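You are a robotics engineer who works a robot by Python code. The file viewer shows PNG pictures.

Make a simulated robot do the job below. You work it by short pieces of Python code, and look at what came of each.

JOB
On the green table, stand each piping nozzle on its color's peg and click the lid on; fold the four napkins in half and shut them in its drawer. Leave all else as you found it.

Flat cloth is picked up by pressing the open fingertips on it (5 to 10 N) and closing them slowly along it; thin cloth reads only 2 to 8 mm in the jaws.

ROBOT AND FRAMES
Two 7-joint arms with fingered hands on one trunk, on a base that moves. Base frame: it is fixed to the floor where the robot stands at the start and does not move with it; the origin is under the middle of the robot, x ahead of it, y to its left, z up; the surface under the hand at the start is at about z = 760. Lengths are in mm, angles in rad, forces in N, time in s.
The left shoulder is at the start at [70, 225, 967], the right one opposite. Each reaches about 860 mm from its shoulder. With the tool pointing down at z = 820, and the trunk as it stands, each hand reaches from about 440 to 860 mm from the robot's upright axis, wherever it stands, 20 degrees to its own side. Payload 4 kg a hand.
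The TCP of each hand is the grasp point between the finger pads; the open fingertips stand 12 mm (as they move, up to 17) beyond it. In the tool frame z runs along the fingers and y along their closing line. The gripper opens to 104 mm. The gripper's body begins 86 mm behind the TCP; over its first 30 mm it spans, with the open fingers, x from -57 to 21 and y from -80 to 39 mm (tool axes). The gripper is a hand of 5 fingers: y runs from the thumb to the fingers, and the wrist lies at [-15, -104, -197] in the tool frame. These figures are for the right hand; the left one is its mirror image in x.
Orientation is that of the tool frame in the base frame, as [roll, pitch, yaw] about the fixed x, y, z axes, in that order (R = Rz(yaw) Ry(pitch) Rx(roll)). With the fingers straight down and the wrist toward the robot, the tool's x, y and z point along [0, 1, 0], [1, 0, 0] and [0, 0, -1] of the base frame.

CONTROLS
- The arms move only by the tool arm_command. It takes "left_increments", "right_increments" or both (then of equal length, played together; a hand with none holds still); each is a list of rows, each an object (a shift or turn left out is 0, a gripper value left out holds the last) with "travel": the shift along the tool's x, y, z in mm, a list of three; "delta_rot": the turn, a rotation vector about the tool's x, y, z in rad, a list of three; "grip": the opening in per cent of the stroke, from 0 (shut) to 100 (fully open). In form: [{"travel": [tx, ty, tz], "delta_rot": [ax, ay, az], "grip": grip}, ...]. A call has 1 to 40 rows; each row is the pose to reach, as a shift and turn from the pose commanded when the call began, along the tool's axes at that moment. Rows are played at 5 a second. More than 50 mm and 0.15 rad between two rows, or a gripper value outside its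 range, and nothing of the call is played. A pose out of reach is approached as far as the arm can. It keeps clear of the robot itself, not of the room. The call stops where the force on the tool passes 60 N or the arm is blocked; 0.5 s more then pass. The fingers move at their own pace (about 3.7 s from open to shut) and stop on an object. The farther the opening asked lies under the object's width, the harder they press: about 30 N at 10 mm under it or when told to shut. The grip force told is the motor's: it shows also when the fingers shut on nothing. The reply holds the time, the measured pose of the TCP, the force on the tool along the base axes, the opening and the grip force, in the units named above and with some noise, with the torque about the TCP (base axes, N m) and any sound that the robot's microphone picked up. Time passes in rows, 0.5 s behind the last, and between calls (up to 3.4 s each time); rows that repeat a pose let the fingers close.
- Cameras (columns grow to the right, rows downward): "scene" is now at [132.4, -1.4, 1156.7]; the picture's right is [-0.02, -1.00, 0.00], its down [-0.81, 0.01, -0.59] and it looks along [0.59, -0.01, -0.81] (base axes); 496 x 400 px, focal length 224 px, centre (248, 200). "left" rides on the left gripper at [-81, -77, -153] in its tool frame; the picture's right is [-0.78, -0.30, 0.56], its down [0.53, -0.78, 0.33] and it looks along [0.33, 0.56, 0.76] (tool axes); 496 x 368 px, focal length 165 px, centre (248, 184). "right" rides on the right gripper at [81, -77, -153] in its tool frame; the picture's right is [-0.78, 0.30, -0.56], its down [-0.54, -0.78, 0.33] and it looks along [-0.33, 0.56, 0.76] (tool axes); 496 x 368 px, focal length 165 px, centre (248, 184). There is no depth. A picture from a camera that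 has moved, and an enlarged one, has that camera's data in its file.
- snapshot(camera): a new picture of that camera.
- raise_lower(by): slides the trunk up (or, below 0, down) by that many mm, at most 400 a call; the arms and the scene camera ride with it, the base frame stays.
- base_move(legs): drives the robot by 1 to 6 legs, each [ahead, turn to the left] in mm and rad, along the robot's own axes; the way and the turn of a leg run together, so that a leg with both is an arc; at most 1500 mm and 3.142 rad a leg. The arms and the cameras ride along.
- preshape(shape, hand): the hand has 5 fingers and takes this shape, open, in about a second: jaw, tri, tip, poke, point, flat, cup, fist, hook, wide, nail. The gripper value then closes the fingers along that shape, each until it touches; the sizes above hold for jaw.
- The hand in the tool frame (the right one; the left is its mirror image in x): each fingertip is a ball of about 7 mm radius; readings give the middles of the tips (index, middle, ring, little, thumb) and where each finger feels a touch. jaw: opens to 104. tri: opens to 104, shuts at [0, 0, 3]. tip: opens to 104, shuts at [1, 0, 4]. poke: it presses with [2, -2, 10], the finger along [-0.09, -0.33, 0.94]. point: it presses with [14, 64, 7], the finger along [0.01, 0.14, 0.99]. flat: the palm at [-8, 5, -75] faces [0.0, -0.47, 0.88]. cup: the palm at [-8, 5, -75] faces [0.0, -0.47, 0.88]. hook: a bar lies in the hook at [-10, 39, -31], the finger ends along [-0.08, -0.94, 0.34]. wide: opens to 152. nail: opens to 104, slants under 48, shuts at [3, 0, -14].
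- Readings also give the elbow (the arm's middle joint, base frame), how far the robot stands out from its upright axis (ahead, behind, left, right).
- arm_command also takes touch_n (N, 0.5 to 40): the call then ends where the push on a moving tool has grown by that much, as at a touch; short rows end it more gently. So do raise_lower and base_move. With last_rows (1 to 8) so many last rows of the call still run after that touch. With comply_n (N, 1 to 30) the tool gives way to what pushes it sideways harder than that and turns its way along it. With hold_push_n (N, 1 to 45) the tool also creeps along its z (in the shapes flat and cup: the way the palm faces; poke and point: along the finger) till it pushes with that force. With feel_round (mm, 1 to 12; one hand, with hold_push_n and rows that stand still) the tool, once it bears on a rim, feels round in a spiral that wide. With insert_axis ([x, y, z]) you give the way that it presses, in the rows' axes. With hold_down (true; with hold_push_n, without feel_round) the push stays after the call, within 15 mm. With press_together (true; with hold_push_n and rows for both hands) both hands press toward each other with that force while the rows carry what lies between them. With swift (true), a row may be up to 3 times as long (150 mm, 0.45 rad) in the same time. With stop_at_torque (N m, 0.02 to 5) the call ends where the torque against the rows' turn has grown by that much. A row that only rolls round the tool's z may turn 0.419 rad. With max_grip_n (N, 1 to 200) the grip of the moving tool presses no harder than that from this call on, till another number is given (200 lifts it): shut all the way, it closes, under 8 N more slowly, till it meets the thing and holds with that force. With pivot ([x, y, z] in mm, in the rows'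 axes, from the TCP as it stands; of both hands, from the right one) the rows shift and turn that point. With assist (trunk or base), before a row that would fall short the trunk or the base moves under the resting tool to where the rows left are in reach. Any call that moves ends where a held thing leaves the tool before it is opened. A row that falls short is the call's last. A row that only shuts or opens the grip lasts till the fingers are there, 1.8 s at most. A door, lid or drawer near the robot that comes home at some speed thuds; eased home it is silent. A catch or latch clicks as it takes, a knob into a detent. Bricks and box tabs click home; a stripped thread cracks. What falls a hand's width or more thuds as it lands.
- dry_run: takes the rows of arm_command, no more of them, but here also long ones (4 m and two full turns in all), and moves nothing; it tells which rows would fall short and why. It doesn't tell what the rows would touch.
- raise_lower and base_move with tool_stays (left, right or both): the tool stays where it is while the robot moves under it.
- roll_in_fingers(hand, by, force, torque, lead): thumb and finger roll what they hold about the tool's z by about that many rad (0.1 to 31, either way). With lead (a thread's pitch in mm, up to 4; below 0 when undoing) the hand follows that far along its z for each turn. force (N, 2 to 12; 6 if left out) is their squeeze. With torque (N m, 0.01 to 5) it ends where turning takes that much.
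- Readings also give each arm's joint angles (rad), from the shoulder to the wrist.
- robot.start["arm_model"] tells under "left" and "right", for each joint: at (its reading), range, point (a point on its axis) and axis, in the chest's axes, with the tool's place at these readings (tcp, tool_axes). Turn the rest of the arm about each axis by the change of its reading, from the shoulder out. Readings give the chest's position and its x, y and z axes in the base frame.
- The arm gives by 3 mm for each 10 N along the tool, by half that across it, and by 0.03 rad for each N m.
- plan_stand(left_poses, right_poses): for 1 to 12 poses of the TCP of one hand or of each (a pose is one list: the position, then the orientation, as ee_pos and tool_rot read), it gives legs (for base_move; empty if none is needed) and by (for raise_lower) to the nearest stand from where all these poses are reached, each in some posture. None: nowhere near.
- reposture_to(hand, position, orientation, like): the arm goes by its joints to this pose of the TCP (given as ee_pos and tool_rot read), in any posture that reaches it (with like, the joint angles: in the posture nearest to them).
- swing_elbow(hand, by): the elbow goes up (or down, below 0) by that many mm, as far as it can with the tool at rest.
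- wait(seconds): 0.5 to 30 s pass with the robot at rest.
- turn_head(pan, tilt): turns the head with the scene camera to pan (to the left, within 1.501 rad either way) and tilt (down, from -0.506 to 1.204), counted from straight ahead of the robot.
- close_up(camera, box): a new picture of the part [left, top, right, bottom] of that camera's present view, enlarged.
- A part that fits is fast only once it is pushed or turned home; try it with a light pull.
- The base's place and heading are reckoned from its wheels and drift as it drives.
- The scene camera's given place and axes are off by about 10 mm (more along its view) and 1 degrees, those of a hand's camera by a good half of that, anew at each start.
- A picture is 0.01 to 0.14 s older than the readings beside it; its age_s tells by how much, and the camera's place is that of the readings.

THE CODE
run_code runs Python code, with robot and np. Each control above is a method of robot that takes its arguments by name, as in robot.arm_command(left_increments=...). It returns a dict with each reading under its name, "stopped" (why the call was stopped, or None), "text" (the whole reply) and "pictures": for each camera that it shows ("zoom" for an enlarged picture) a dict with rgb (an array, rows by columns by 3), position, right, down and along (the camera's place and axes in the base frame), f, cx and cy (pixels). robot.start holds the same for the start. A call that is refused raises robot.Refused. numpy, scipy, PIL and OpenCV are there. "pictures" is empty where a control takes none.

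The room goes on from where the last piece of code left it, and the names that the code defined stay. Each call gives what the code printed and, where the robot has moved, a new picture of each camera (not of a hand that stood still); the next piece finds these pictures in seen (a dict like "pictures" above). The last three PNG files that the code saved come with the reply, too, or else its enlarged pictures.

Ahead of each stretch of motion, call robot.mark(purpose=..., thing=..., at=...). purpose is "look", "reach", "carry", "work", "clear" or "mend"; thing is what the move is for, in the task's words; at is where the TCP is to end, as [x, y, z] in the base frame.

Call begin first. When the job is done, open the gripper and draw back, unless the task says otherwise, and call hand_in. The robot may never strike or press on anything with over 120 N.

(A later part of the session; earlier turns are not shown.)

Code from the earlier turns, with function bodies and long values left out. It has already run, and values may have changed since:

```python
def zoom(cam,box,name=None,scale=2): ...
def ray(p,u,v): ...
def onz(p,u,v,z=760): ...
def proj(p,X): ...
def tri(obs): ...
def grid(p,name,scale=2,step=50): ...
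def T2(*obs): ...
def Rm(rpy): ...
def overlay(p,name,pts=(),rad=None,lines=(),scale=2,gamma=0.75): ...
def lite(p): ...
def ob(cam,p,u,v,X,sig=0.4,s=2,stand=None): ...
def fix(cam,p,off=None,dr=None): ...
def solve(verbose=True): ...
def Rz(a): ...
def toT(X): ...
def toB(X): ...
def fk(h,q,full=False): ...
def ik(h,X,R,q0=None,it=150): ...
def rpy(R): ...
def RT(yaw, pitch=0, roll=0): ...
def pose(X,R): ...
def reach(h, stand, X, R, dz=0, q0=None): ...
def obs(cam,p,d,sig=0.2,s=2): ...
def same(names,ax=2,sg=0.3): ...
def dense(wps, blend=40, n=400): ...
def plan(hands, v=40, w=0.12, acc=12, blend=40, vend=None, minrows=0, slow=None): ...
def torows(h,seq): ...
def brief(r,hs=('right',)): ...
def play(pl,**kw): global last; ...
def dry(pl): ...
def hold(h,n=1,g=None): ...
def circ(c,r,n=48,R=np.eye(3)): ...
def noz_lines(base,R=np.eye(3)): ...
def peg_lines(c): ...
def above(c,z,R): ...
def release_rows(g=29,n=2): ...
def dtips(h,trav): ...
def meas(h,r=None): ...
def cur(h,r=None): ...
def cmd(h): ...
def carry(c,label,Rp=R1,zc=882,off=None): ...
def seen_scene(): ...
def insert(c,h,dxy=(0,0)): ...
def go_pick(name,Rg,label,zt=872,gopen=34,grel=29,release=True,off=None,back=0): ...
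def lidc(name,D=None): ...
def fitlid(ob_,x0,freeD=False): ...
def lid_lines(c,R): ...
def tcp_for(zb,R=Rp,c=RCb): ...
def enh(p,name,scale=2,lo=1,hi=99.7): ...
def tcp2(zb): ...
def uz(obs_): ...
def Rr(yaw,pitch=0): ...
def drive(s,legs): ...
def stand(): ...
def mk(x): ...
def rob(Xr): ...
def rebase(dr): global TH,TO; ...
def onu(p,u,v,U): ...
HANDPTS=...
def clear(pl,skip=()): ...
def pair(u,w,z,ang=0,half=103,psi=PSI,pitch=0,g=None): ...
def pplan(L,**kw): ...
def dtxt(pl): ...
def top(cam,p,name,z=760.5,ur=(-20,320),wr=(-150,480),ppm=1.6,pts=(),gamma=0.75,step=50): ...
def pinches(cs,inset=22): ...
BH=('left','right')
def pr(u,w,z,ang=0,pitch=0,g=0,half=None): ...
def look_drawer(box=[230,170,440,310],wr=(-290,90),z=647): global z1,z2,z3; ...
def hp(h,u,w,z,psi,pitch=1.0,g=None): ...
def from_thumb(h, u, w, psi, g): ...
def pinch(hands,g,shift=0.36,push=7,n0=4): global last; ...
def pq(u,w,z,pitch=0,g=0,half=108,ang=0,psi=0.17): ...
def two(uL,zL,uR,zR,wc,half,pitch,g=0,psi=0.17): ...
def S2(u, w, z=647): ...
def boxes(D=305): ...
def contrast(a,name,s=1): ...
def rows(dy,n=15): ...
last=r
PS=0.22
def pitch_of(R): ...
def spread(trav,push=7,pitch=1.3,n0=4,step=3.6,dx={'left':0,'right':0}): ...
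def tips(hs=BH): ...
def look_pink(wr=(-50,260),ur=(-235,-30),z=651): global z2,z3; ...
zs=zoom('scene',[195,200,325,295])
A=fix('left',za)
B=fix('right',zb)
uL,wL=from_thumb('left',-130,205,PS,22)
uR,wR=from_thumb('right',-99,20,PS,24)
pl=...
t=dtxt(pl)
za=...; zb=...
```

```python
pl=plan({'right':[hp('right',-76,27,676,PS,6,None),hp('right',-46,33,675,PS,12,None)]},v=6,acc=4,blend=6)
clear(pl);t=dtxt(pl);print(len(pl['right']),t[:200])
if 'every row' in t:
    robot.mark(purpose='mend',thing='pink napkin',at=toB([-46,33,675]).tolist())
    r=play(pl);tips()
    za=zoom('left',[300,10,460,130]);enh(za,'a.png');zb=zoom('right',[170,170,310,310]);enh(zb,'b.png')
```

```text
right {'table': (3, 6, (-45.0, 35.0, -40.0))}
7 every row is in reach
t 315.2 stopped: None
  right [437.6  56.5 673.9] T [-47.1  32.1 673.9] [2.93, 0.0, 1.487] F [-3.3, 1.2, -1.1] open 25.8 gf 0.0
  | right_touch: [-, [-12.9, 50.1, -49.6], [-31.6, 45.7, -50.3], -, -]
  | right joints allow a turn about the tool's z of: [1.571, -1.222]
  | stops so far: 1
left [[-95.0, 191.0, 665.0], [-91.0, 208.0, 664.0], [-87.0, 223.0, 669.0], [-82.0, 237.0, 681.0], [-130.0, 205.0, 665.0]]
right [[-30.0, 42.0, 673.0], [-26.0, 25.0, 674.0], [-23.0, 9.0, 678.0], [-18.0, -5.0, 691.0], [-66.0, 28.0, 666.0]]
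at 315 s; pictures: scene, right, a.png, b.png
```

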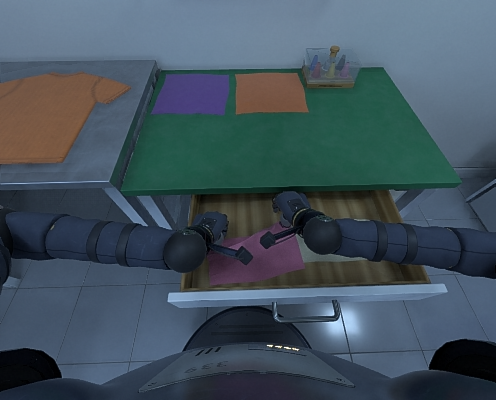

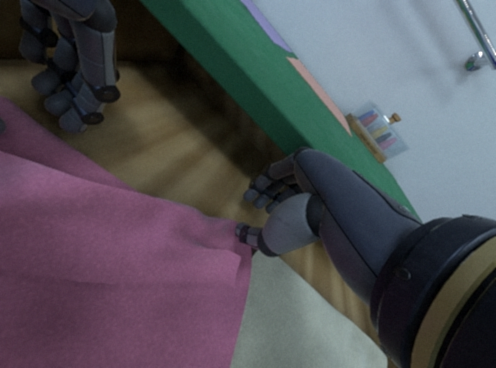

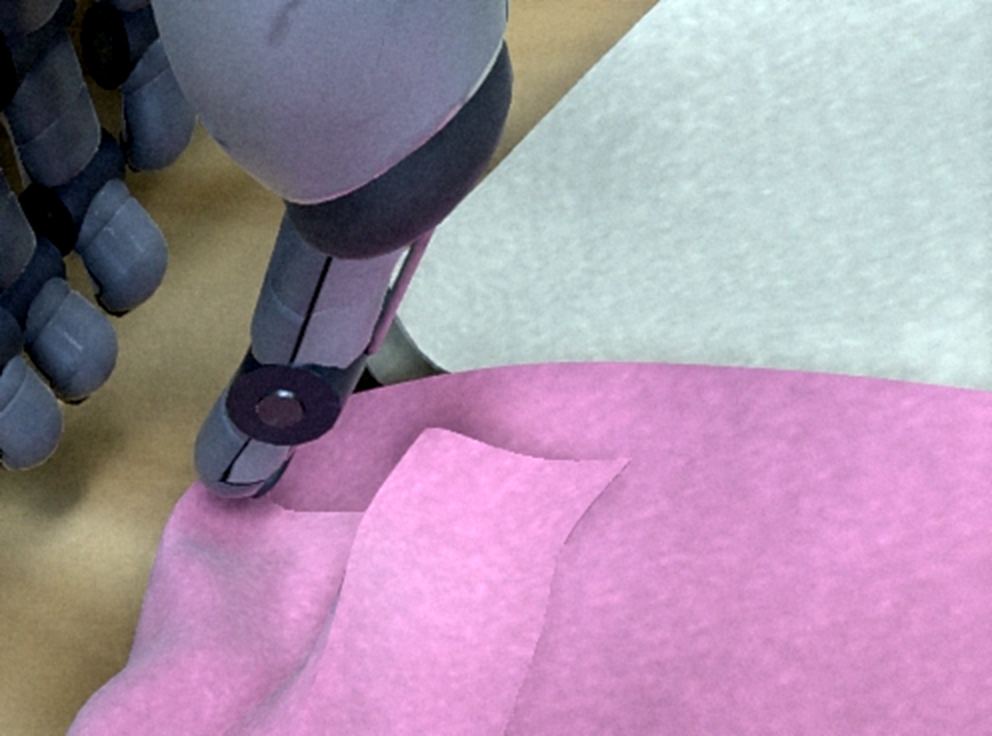

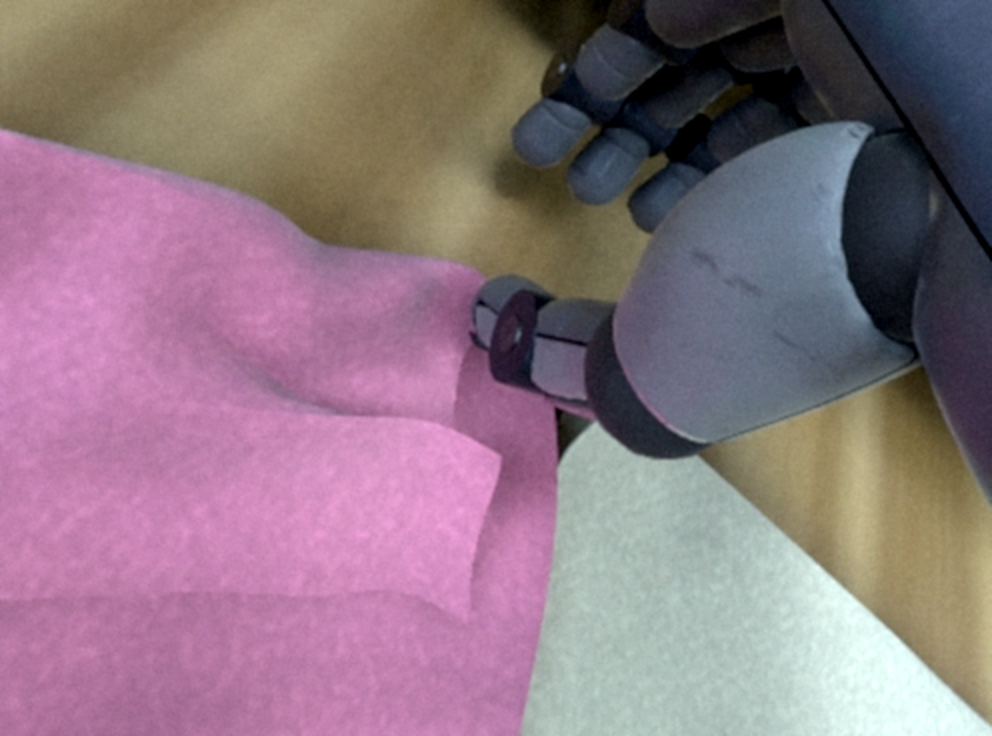

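```python
HANDPTS+= [((-13,44,-50),7),((-32,40,-50),7)]
A=fix('left',za);B=fix('right',zb)
for n,a,b in (('corner',(629,459),(469,617)),('ridge1',(432,428),(501,456)),('hem kink',(562,548),(410,595))):
    X,e=T2((A,*a),(B,*b));print(n,toT(X),e)
uR,wR=from_thumb('right',-114,30,PS,20);print(uR,wR)
pl=plan({'right':[hp('right',-62,33,682,PS,8,None),hp('right',uR+4,wR,694,PS,2,20),hp('right',uR,wR,668,PS,1,20)]},v=10,acc=5,blend=8)
clear(pl);t=dtxt(pl);print(len(pl['right']),t[:200])
if 'every row' in t:
    robot.mark(purpose='mend',thing='pink napkin',at=toB([uR,wR,664]).tolist())
    r=play(pl);tips()
    za=zoom('left',[320,10,480,130]);enh(za,'a.png');zb=zoom('right',[170,150,310,290]);enh(zb,'b.png')
```

```text
corner [-110.8    3.1  653.5] [0.5, 0.5]
ridge1 [-90.1  15.8 665.8] [0.4, 0.4]
hem kink [-109.9   11.5  644.2] [1.3, 1.3]
-96.04348693231685 34.015425064687996
right {'table': (1, 0, (-32.0, 40.0, -50.0))}
9 every row is in reach
t 317.5 stopped: None
  right [392.   72.7 667.4] T [-95.5  33.8 667.4] [3.121, -0.002, 1.484] F [0.6, -0.3, 2.1] open 21.0 gf 0.1
  | right joints allow a turn about the tool's z of: [0.873, -1.222]
  | stops so far: 1
left [[-95.0, 191.0, 664.0], [-91.0, 208.0, 664.0], [-86.0, 223.0, 669.0], [-82.0, 237.0, 681.0], [-130.0, 205.0, 665.0]]
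right [[-79.0, 43.0, 663.0], [-76.0, 26.0, 664.0], [-72.0, 10.0, 668.0], [-67.0, -4.0, 680.0], [-113.0, 31.0, 664.0]]
at 318 s; pictures: scene, right, a.png, b.png
```

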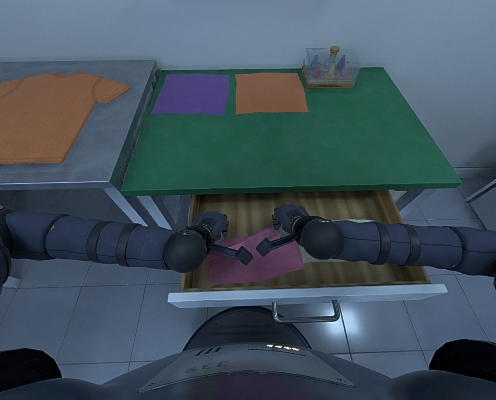

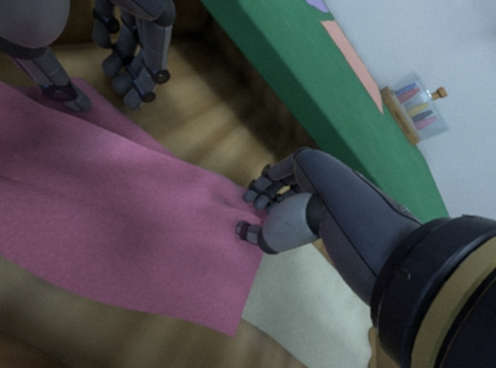

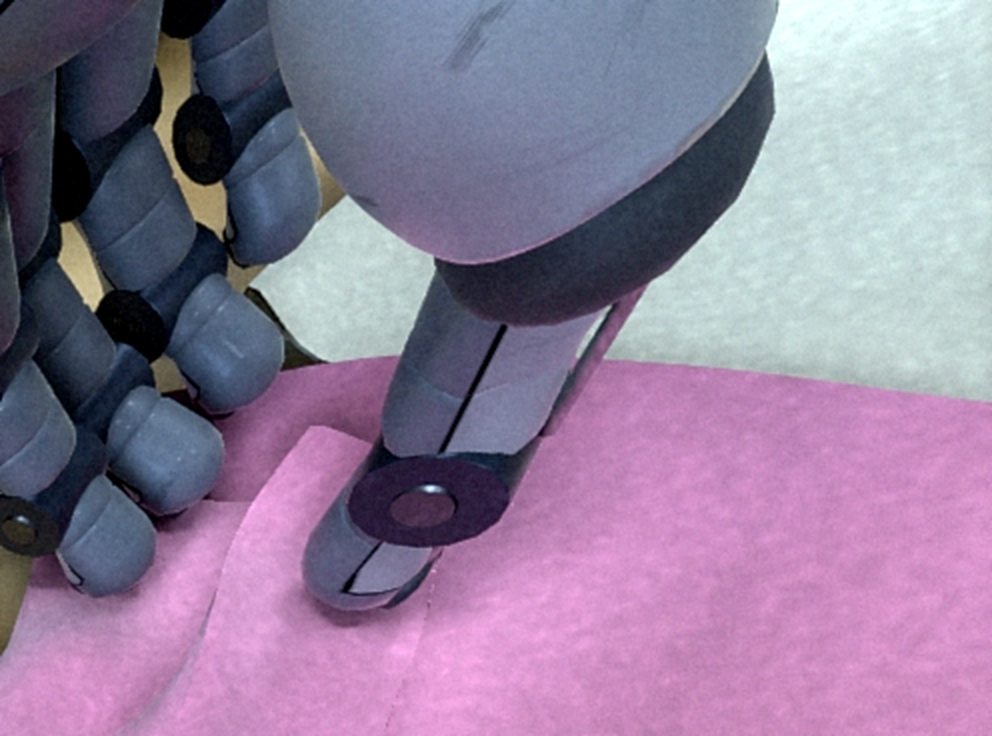

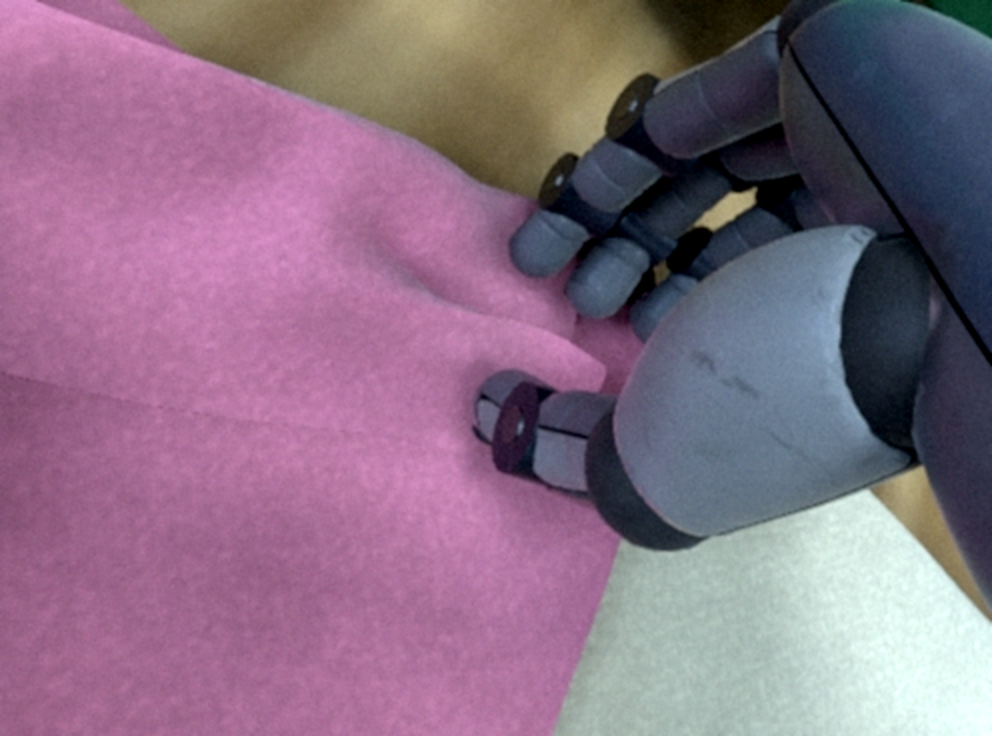

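```python
robot.mark(purpose='mend',thing='pink napkin',at=toB([uR,wR,663]).tolist())
r=pinch(('right',),20,shift=0.0,push=6,n0=5)
tips()
za=zoom('left',[320,10,480,130]);enh(za,'a.png');zb=zoom('right',[170,150,310,290]);enh(zb,'b.png')
```

```text
t 321.1 stopped: None
  right [391.5  73.5 663.9] T [-96.2  34.4 663.9] [3.119, -0.002, 1.485] F [-0.5, -0.3, 6.1] open 0.0 gf 30.5
  | left_mean force: [-0.62, -0.69, 0.81]
  | right_mean force: [-0.04, -0.11, 4.9]
  | right joints allow a turn about the tool's z of: [0.873, -1.222]
  | stops so far: 1
right [[8.3, 4.0, 5.4], [-12.7, 1.7, 3.0], [-27.2, 0.4, 0.8], [-43.1, 1.7, -12.1], [0.2, -4.1, 2.8]]
left [[-95.0, 191.0, 665.0], [-91.0, 208.0, 664.0], [-86.0, 223.0, 669.0], [-82.0, 237.0, 681.0], [-130.0, 205.0, 665.0]]
right [[-94.0, 43.0, 659.0], [-92.0, 22.0, 661.0], [-90.0, 8.0, 663.0], [-85.0, -7.0, 676.0], [-100.0, 34.0, 661.0]]
at 321 s; pictures: scene, right, a.png, b.png
```

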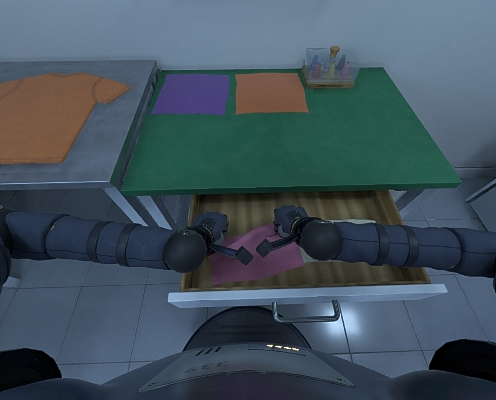

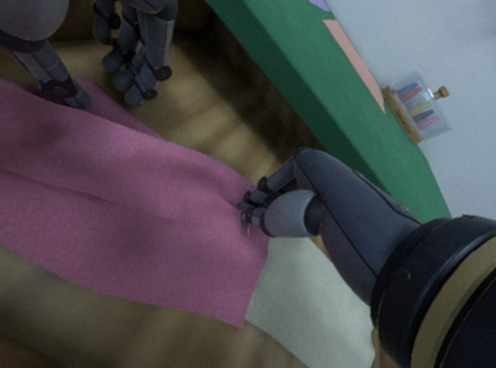

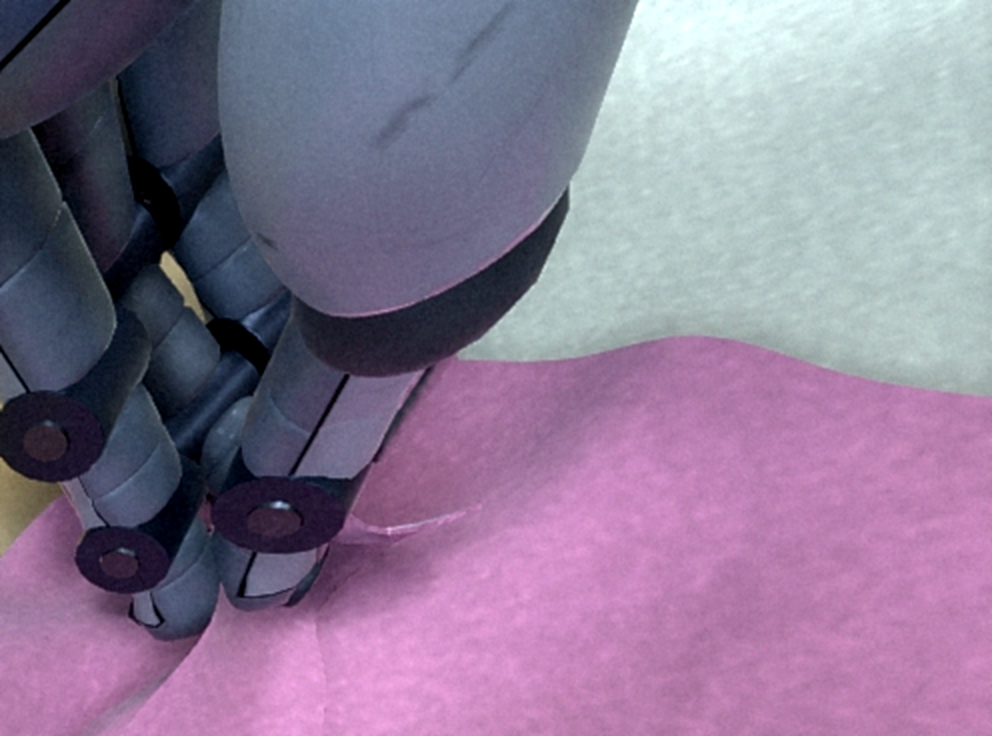

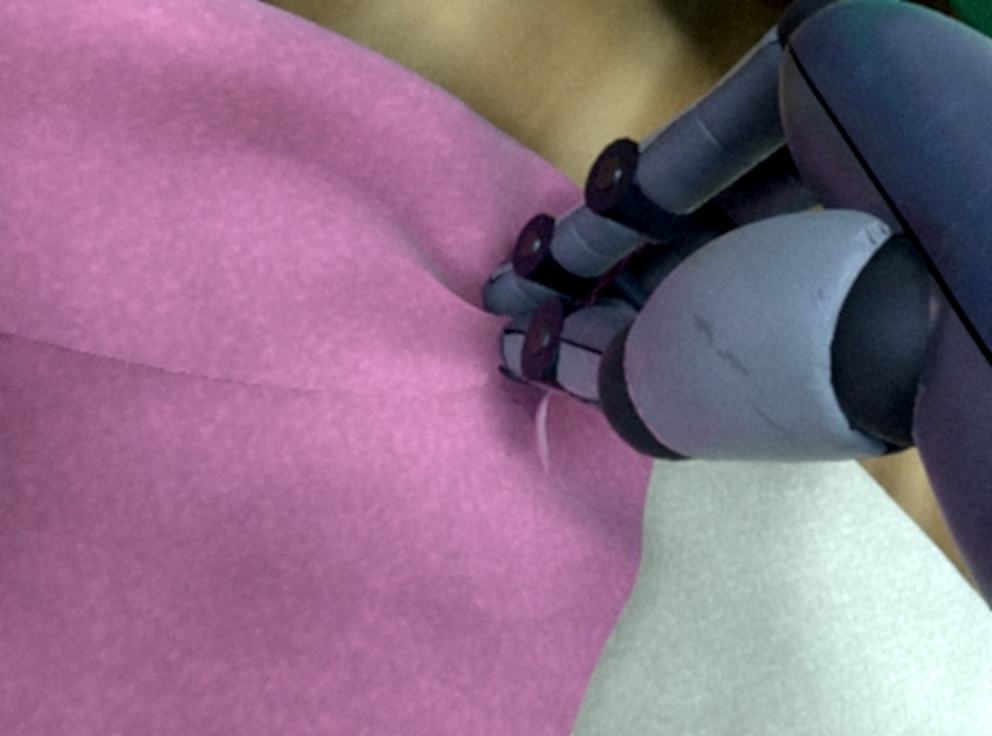

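```python
pl=plan({'right':[hp('right',-102,32,688,PS,0,None),hp('right',-140,10,692,PS,-2,None),hp('right',-160,1,680,PS,-2,None)]},v=10,acc=5,blend=12)
clear(pl);t=dtxt(pl);print(len(pl['right']),t[:200])
if 'every row' in t:
    robot.mark(purpose='mend',thing='pink napkin',at=toB([-160,1,680]).tolist())
    r=play(pl);tips()
    z2=zoom('right',[0,0,330,330]);z3=zoom('left',[166,0,496,368]);enh(z2,'b.png');enh(z3,'c.png')
    zs=zoom('scene',[195,200,325,295]);_=top('scene',zs,'a.png',z=651,ur=(-235,-30),wr=(-50,260),ppm=3.1,step=25)
```

```text
right {'table': (41, 1, (-32.0, 40.0, -50.0)), 'panel': (26, 10, (0.0, -42.0, -50.0))}
11 every row is in reach
t 323.8 stopped: None
  right [320.6  61.4 680.2] T [-160.2    1.6  680.2] [-3.103, -0.002, 1.49] F [2.4, 0.2, 1.5] open 0.0 gf 29.5
  | right joints allow a turn about the tool's z of: [0.698, -5.061]
  | stops so far: 1
left [[-95.0, 191.0, 664.0], [-91.0, 208.0, 664.0], [-86.0, 223.0, 669.0], [-82.0, 237.0, 681.0], [-130.0, 205.0, 665.0]]
right [[-157.0, 9.0, 675.0], [-156.0, -10.0, 677.0], [-154.0, -25.0, 679.0], [-148.0, -40.0, 692.0], [-162.0, 1.0, 677.0]]
at 324 s; pictures: scene, right, b.png, c.png, a.png
```

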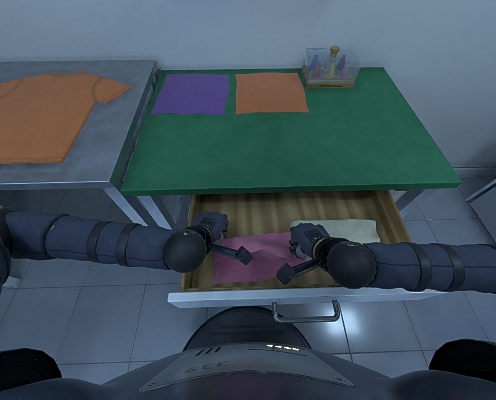

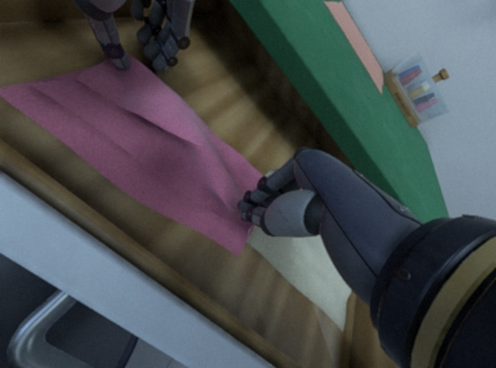

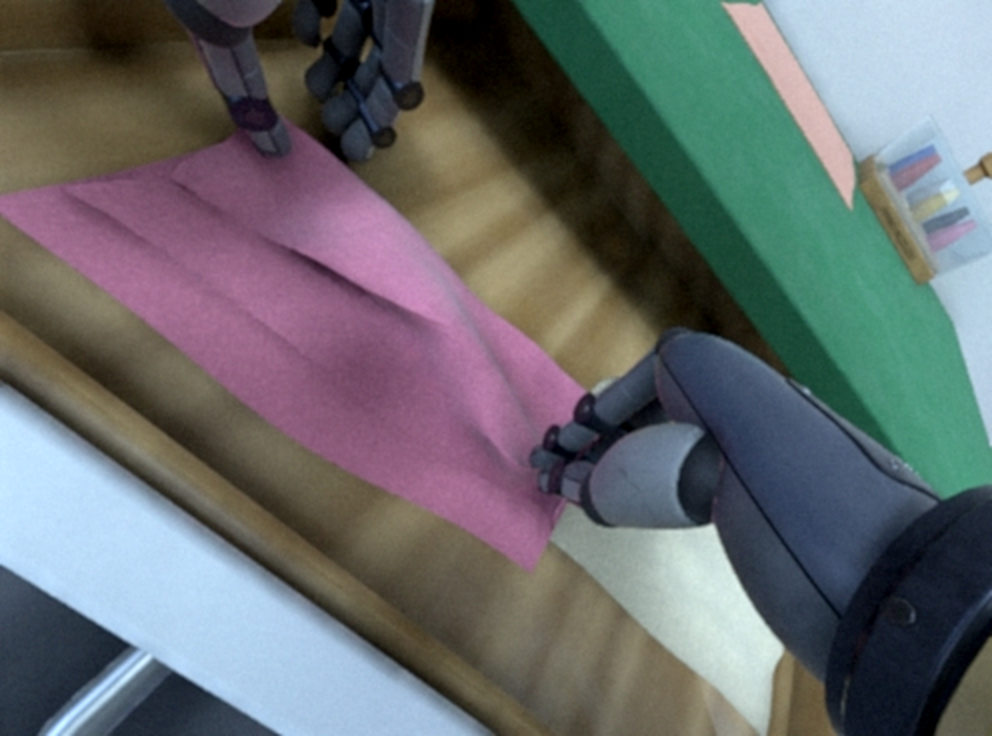

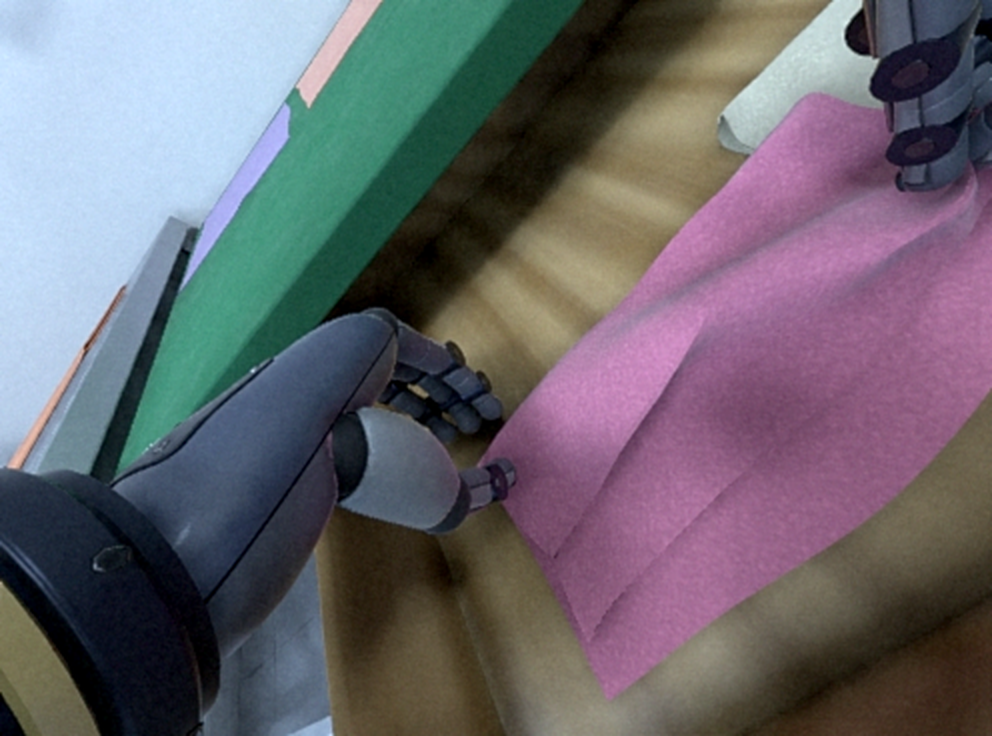

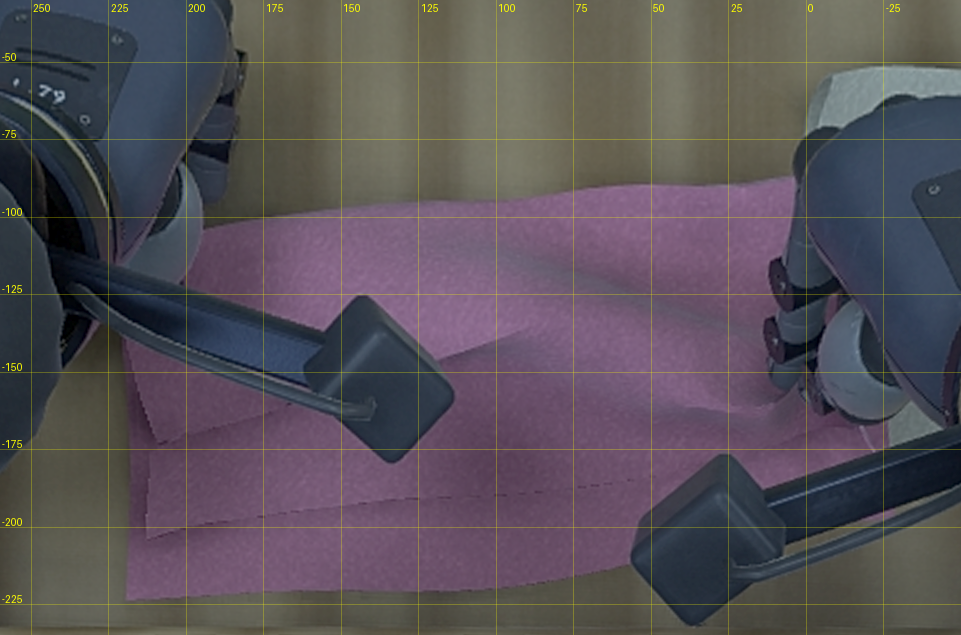

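```python
uR,wR=from_thumb('right',-119,26,PS,22);print(uR,wR)
a=plan({'right':[hp('right',-155,2,675,PS,-1,24)]},v=3,minrows=5)
b=plan({'right':[hp('right',-155,2,675,PS,-1,24),hp('right',-150,6,700,PS,0,24),hp('right',uR-4,wR,698,PS,1,24),hp('right',uR,wR,668,PS,1,24)]},v=14,acc=6,blend=12)
pl={'right':a['right']+b['right'][1:]}
clear(pl);t=dtxt(pl);print(len(pl['right']),t[:200])
if 'every row' in t:
    robot.mark(purpose='mend',thing='pink napkin',at=toB([uR,wR,664]).tolist())
    r=play(pl);tips()
    z2=zoom('right',[0,0,330,368]);z3=zoom('left',[166,0,496,368]);enh(z2,'b.png');enh(z3,'c.png')
    zs=zoom('scene',[195,200,325,295]);_=top('scene',zs,'a.png',z=651,ur=(-235,-30),wr=(-50,260),ppm=3.1,step=25)
```

```text
-100.02855358501303 30.242383872692102
right {'panel': (27, 0, (0.0, -42.0, -50.0)), 'table': (43, 12, (-13.0, 44.0, -50.0))}
14 every row is in reach
t 326.9 stopped: None
  right [386.7  70.7 668.1] T [-99.9  30.3 668.1] [3.124, -0.002, 1.489] F [0.5, 1.0, 1.1] open 27.3 gf 0.0
  | right joints allow a turn about the tool's z of: [0.873, -4.538]
  | stops so far: 1
left [[-95.0, 191.0, 664.0], [-91.0, 208.0, 664.0], [-86.0, 223.0, 669.0], [-82.0, 237.0, 681.0], [-130.0, 205.0, 665.0]]
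right [[-82.0, 41.0, 664.0], [-78.0, 25.0, 665.0], [-74.0, 8.0, 668.0], [-69.0, -6.0, 681.0], [-120.0, 26.0, 665.0]]
at 327 s; pictures: scene, right, b.png, c.png, a.png
```

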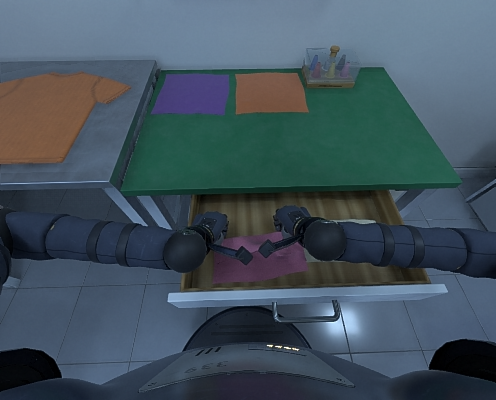

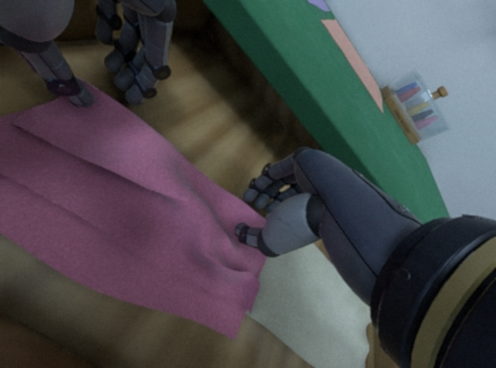

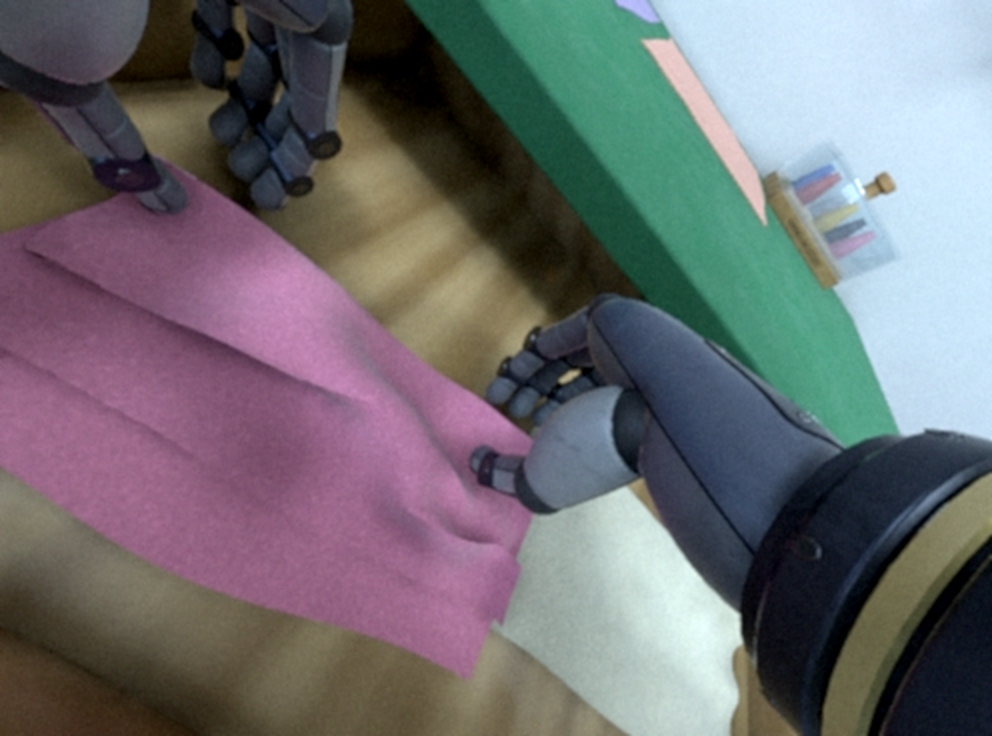

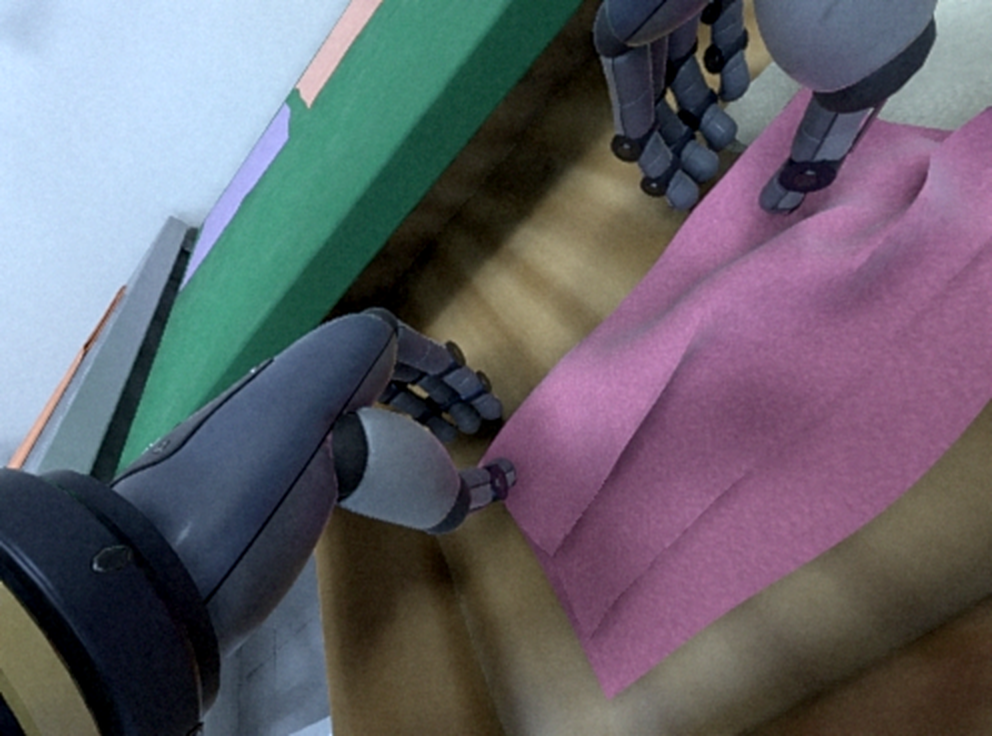

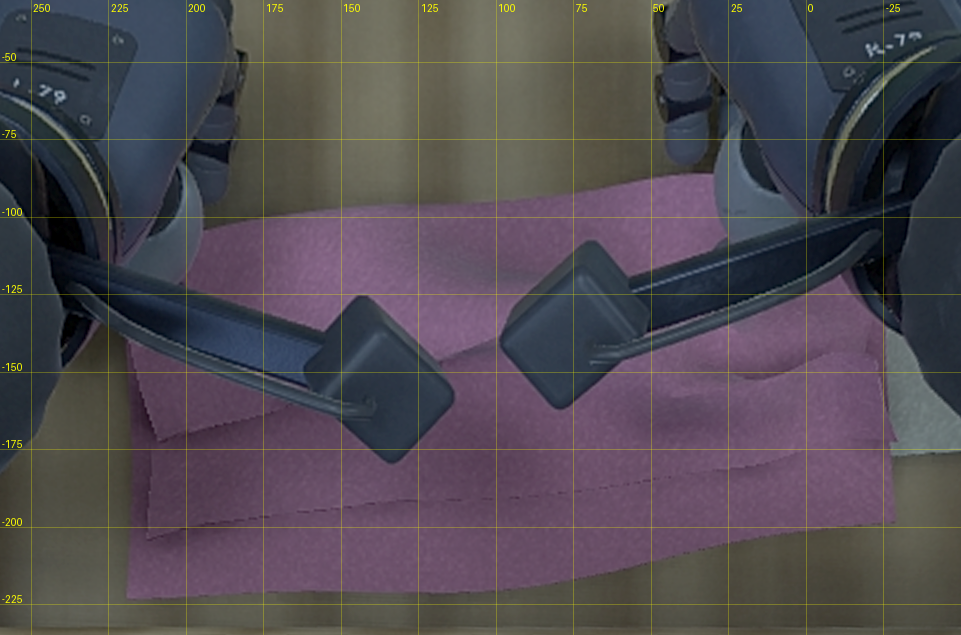

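```python
robot.mark(purpose='mend',thing='pink napkin',at=toB([-105,29,662]).tolist())
r=pinch(BH,23,shift=0.22,push=6.5,n0=6)
tips()
z2=zoom('right',[0,0,330,368]);z3=zoom('left',[166,0,496,368]);enh(z2,'b.png');enh(z3,'c.png')
```

```text
t 330.5 stopped: stopped in row 13 (right hand): the force on the tool passed its limit at 116 N (the readings are from after the stop); the commanded pose is now the measured one
  left [422.3 238.3 663.6] T [-116.3  200.9  663.6] [3.122, -0.002, 1.045] F [-0.5, 0.5, 2.0] open 0.0 gf 29.7
  right [382.4  71.5 665.5] T [-104.3   29.8  665.5] [3.121, -0.005, 1.489] F [0.6, -1.1, 2.5] open 0.0 gf 30.1
  | left_mean force: [-0.57, -0.48, 5.0]
  | right_mean force: [3.53, -0.7, 9.07]
  | left joints allow a turn about the tool's z of: [1.396, -0.698]
  | right joints allow a turn about the tool's z of: [0.873, -1.222]
  | stops so far: 2, the hardest at 116 N
  | stopped in row 13 (right hand): the force on the tool passed its limit at 116 N (the readings are from after the stop); the commanded pose is now the measured one
left [[-6.8, 3.7, 4.1], [10.5, 2.2, 4.1], [27.0, -0.3, -0.5], [42.9, 2.3, -11.9], [0.9, -4.9, 2.9]]
right [[6.8, 4.0, 4.8], [-11.4, -0.5, 3.9], [-27.7, -0.1, -0.6], [-42.8, 0.7, -11.3], [0.9, -4.8, 1.6]]
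left [[-114.0, 193.0, 660.0], [-112.0, 211.0, 660.0], [-111.0, 227.0, 664.0], [-105.0, 242.0, 676.0], [-121.0, 203.0, 661.0]]
right [[-102.0, 37.0, 661.0], [-102.0, 19.0, 662.0], [-98.0, 3.0, 666.0], [-94.0, -12.0, 677.0], [-109.0, 30.0, 664.0]]
at 330 s; hardest force stop 116 N; pictures: scene, right, left, b.png, c.png
```

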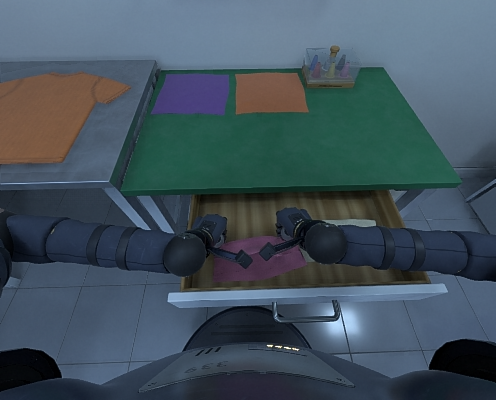

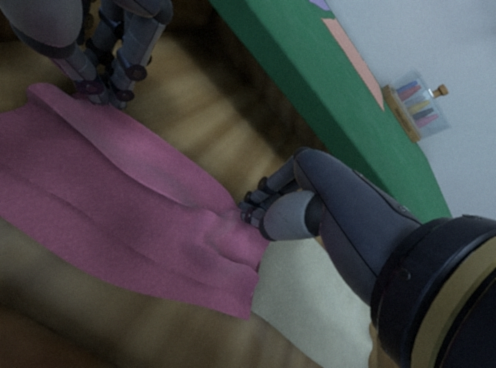

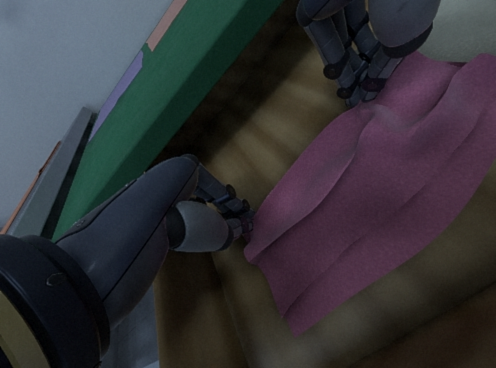

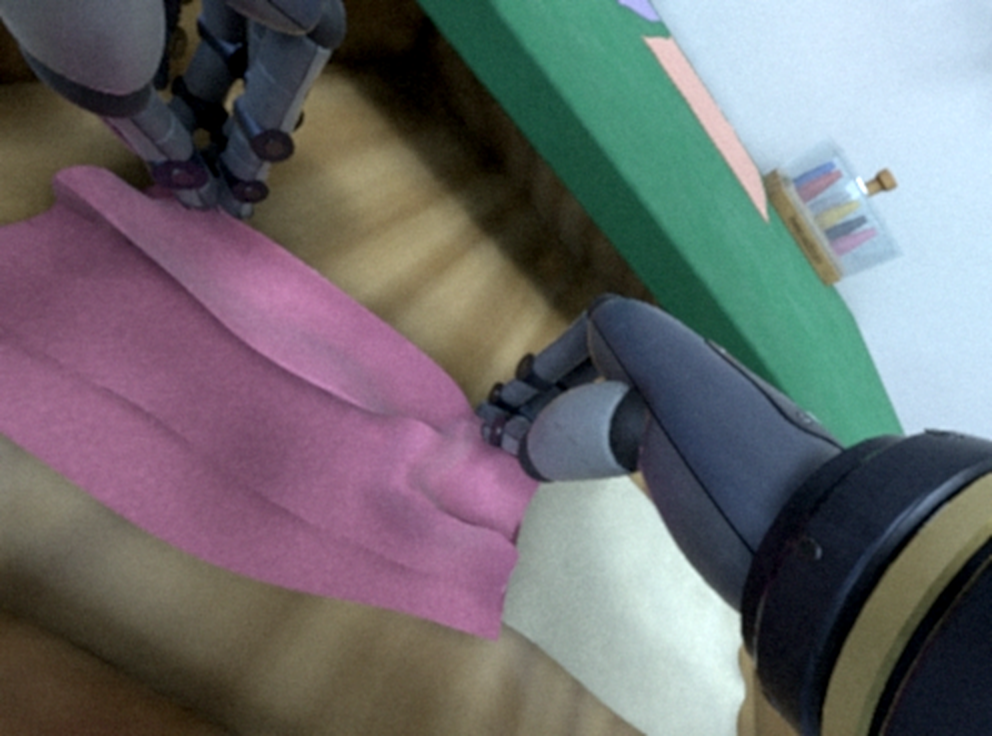

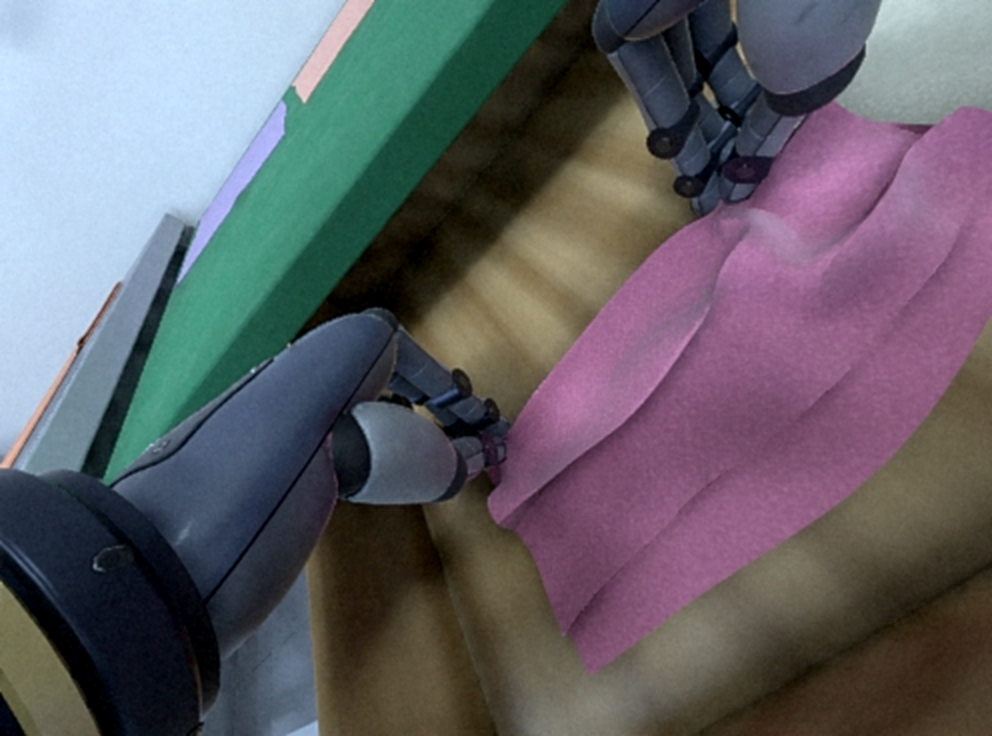

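```python
print(last['right_joint angles'],last['right_elbow'],last['left_joint angles'])
print([(j['range']) for j in robot.start['arm_model']['right']['joints']] if 'joints' in robot.start['arm_model']['right'] else robot.start['arm_model']['right'])
zs=zoom('scene',[195,200,325,295]);enh(zs,'a.png')
```

```text
[0.731, 0.803, -1.497, 2.265, 0.145, -1.321, 1.319] [131.0, -210.0, 887.0] [0.927, 0.665, -1.749, 2.257, 0.143, -1.438, 1.55]
{'at': [1.32121, 0.88663, -0.8416, 1.90956, 1.06832, -1.7017, 0.78645], 'range': [[-1.15192, 2.96706], [-0.40143, 2.56563], [-2.56563, 2.56563], [0.03491, 2.51327], [-2.86234, 2.86234], [-2.00713, 2.00713], [-3.00197, 3.00197]], 'point': [[69.8, -155.0, 0.1], [69.8, -225.0, 0.1], [130.4, -301.7, -15.3], [286.4, -471.3, -41.3], [350.4, -413.1, 11.3], [451.5, -265.1, 122.2], [484.7, -265.1, 78.4]], 'axis': [[0.0, -1.0, 0.0], [-0.2468, 0.0, -0.9691], [0.6125, -0.775, -0.1559], [-0.3164, -0.4211, 0.8501], [0.4797, 0.702, 0.5263], [0.5649, -0.7061, 0.427], [0.6031, 0.0001, -0.7977]], 'slides': [False, False, False, False, False, False, False], 'tcp': [556.3, -250.1, -74.8], 'tool_axes': [[-0.0003, 1.0, -0.0002], [1.0, 0.0003, 0.0016], [0.0016, -0.0002, -1.0]]}
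at 330 s; pictures: a.png
```

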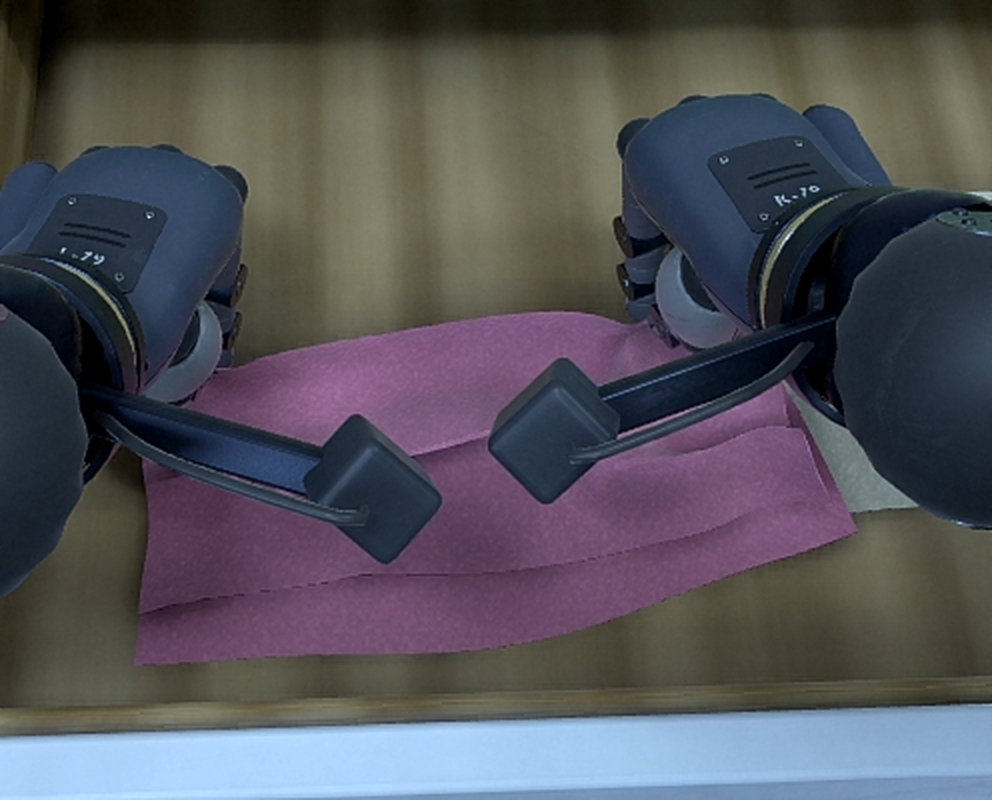

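```python
def two2(uL,zL,uR,zR,wc,half,pitch,g=0): return two(uL,zL,uR,zR,wc,half,pitch,g,psi=PS)
L=[two2(-118,700,-110,700,116,86,0),two2(-130,785,-128,785,124,86.5,-8),two2(-170,800,-170,800,128,87,-18)]
pl=pplan(L,v=20,acc=6,blend=25,slow={0:10})
clear(pl);t=dtxt(pl);print(len(pl['left']),t[:200])
if 'every row' in t:
    robot.mark(purpose='mend',thing='pink napkin',at=toB([-170,41,800]).tolist())
    r=play(pl)
    z1=zoom('scene',[170,190,340,300]);z2=zoom('right',[0,0,400,368]);z3=zoom('left',[96,0,496,368]);enh(z1,'a.png');enh(z2,'b.png');enh(z3,'c.png')
```

```text
left {'wallL': (24, 3, (43.0, 20.0, -15.0)), 'table': (58, 1, (32.0, 40.0, -50.0))}
right {'table': (48, 1, (-32.0, 40.0, -50.0))}
13 every row is in reach
t 333.5 stopped: None
  left [375.1 267.5 800. ] T [-170.1  214.5  800. ] [-2.839, 0.07, 1.059] F [0.1, -1.6, 0.9] open 0.0 gf 30.1
  right [322.5 101.5 800. ] T [-170.4   40.4  800. ] [-2.837, -0.07, 1.474] F [1.4, -0.3, -0.2] open 0.0 gf 29.8
  | left joints allow a turn about the tool's z of: [4.363, -1.396]
  | right joints allow a turn about the tool's z of: [1.396, -4.363]
  | stops so far: 2, the hardest at 116 N
at 334 s; pictures: scene, right, left, a.png, b.png, c.png
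```

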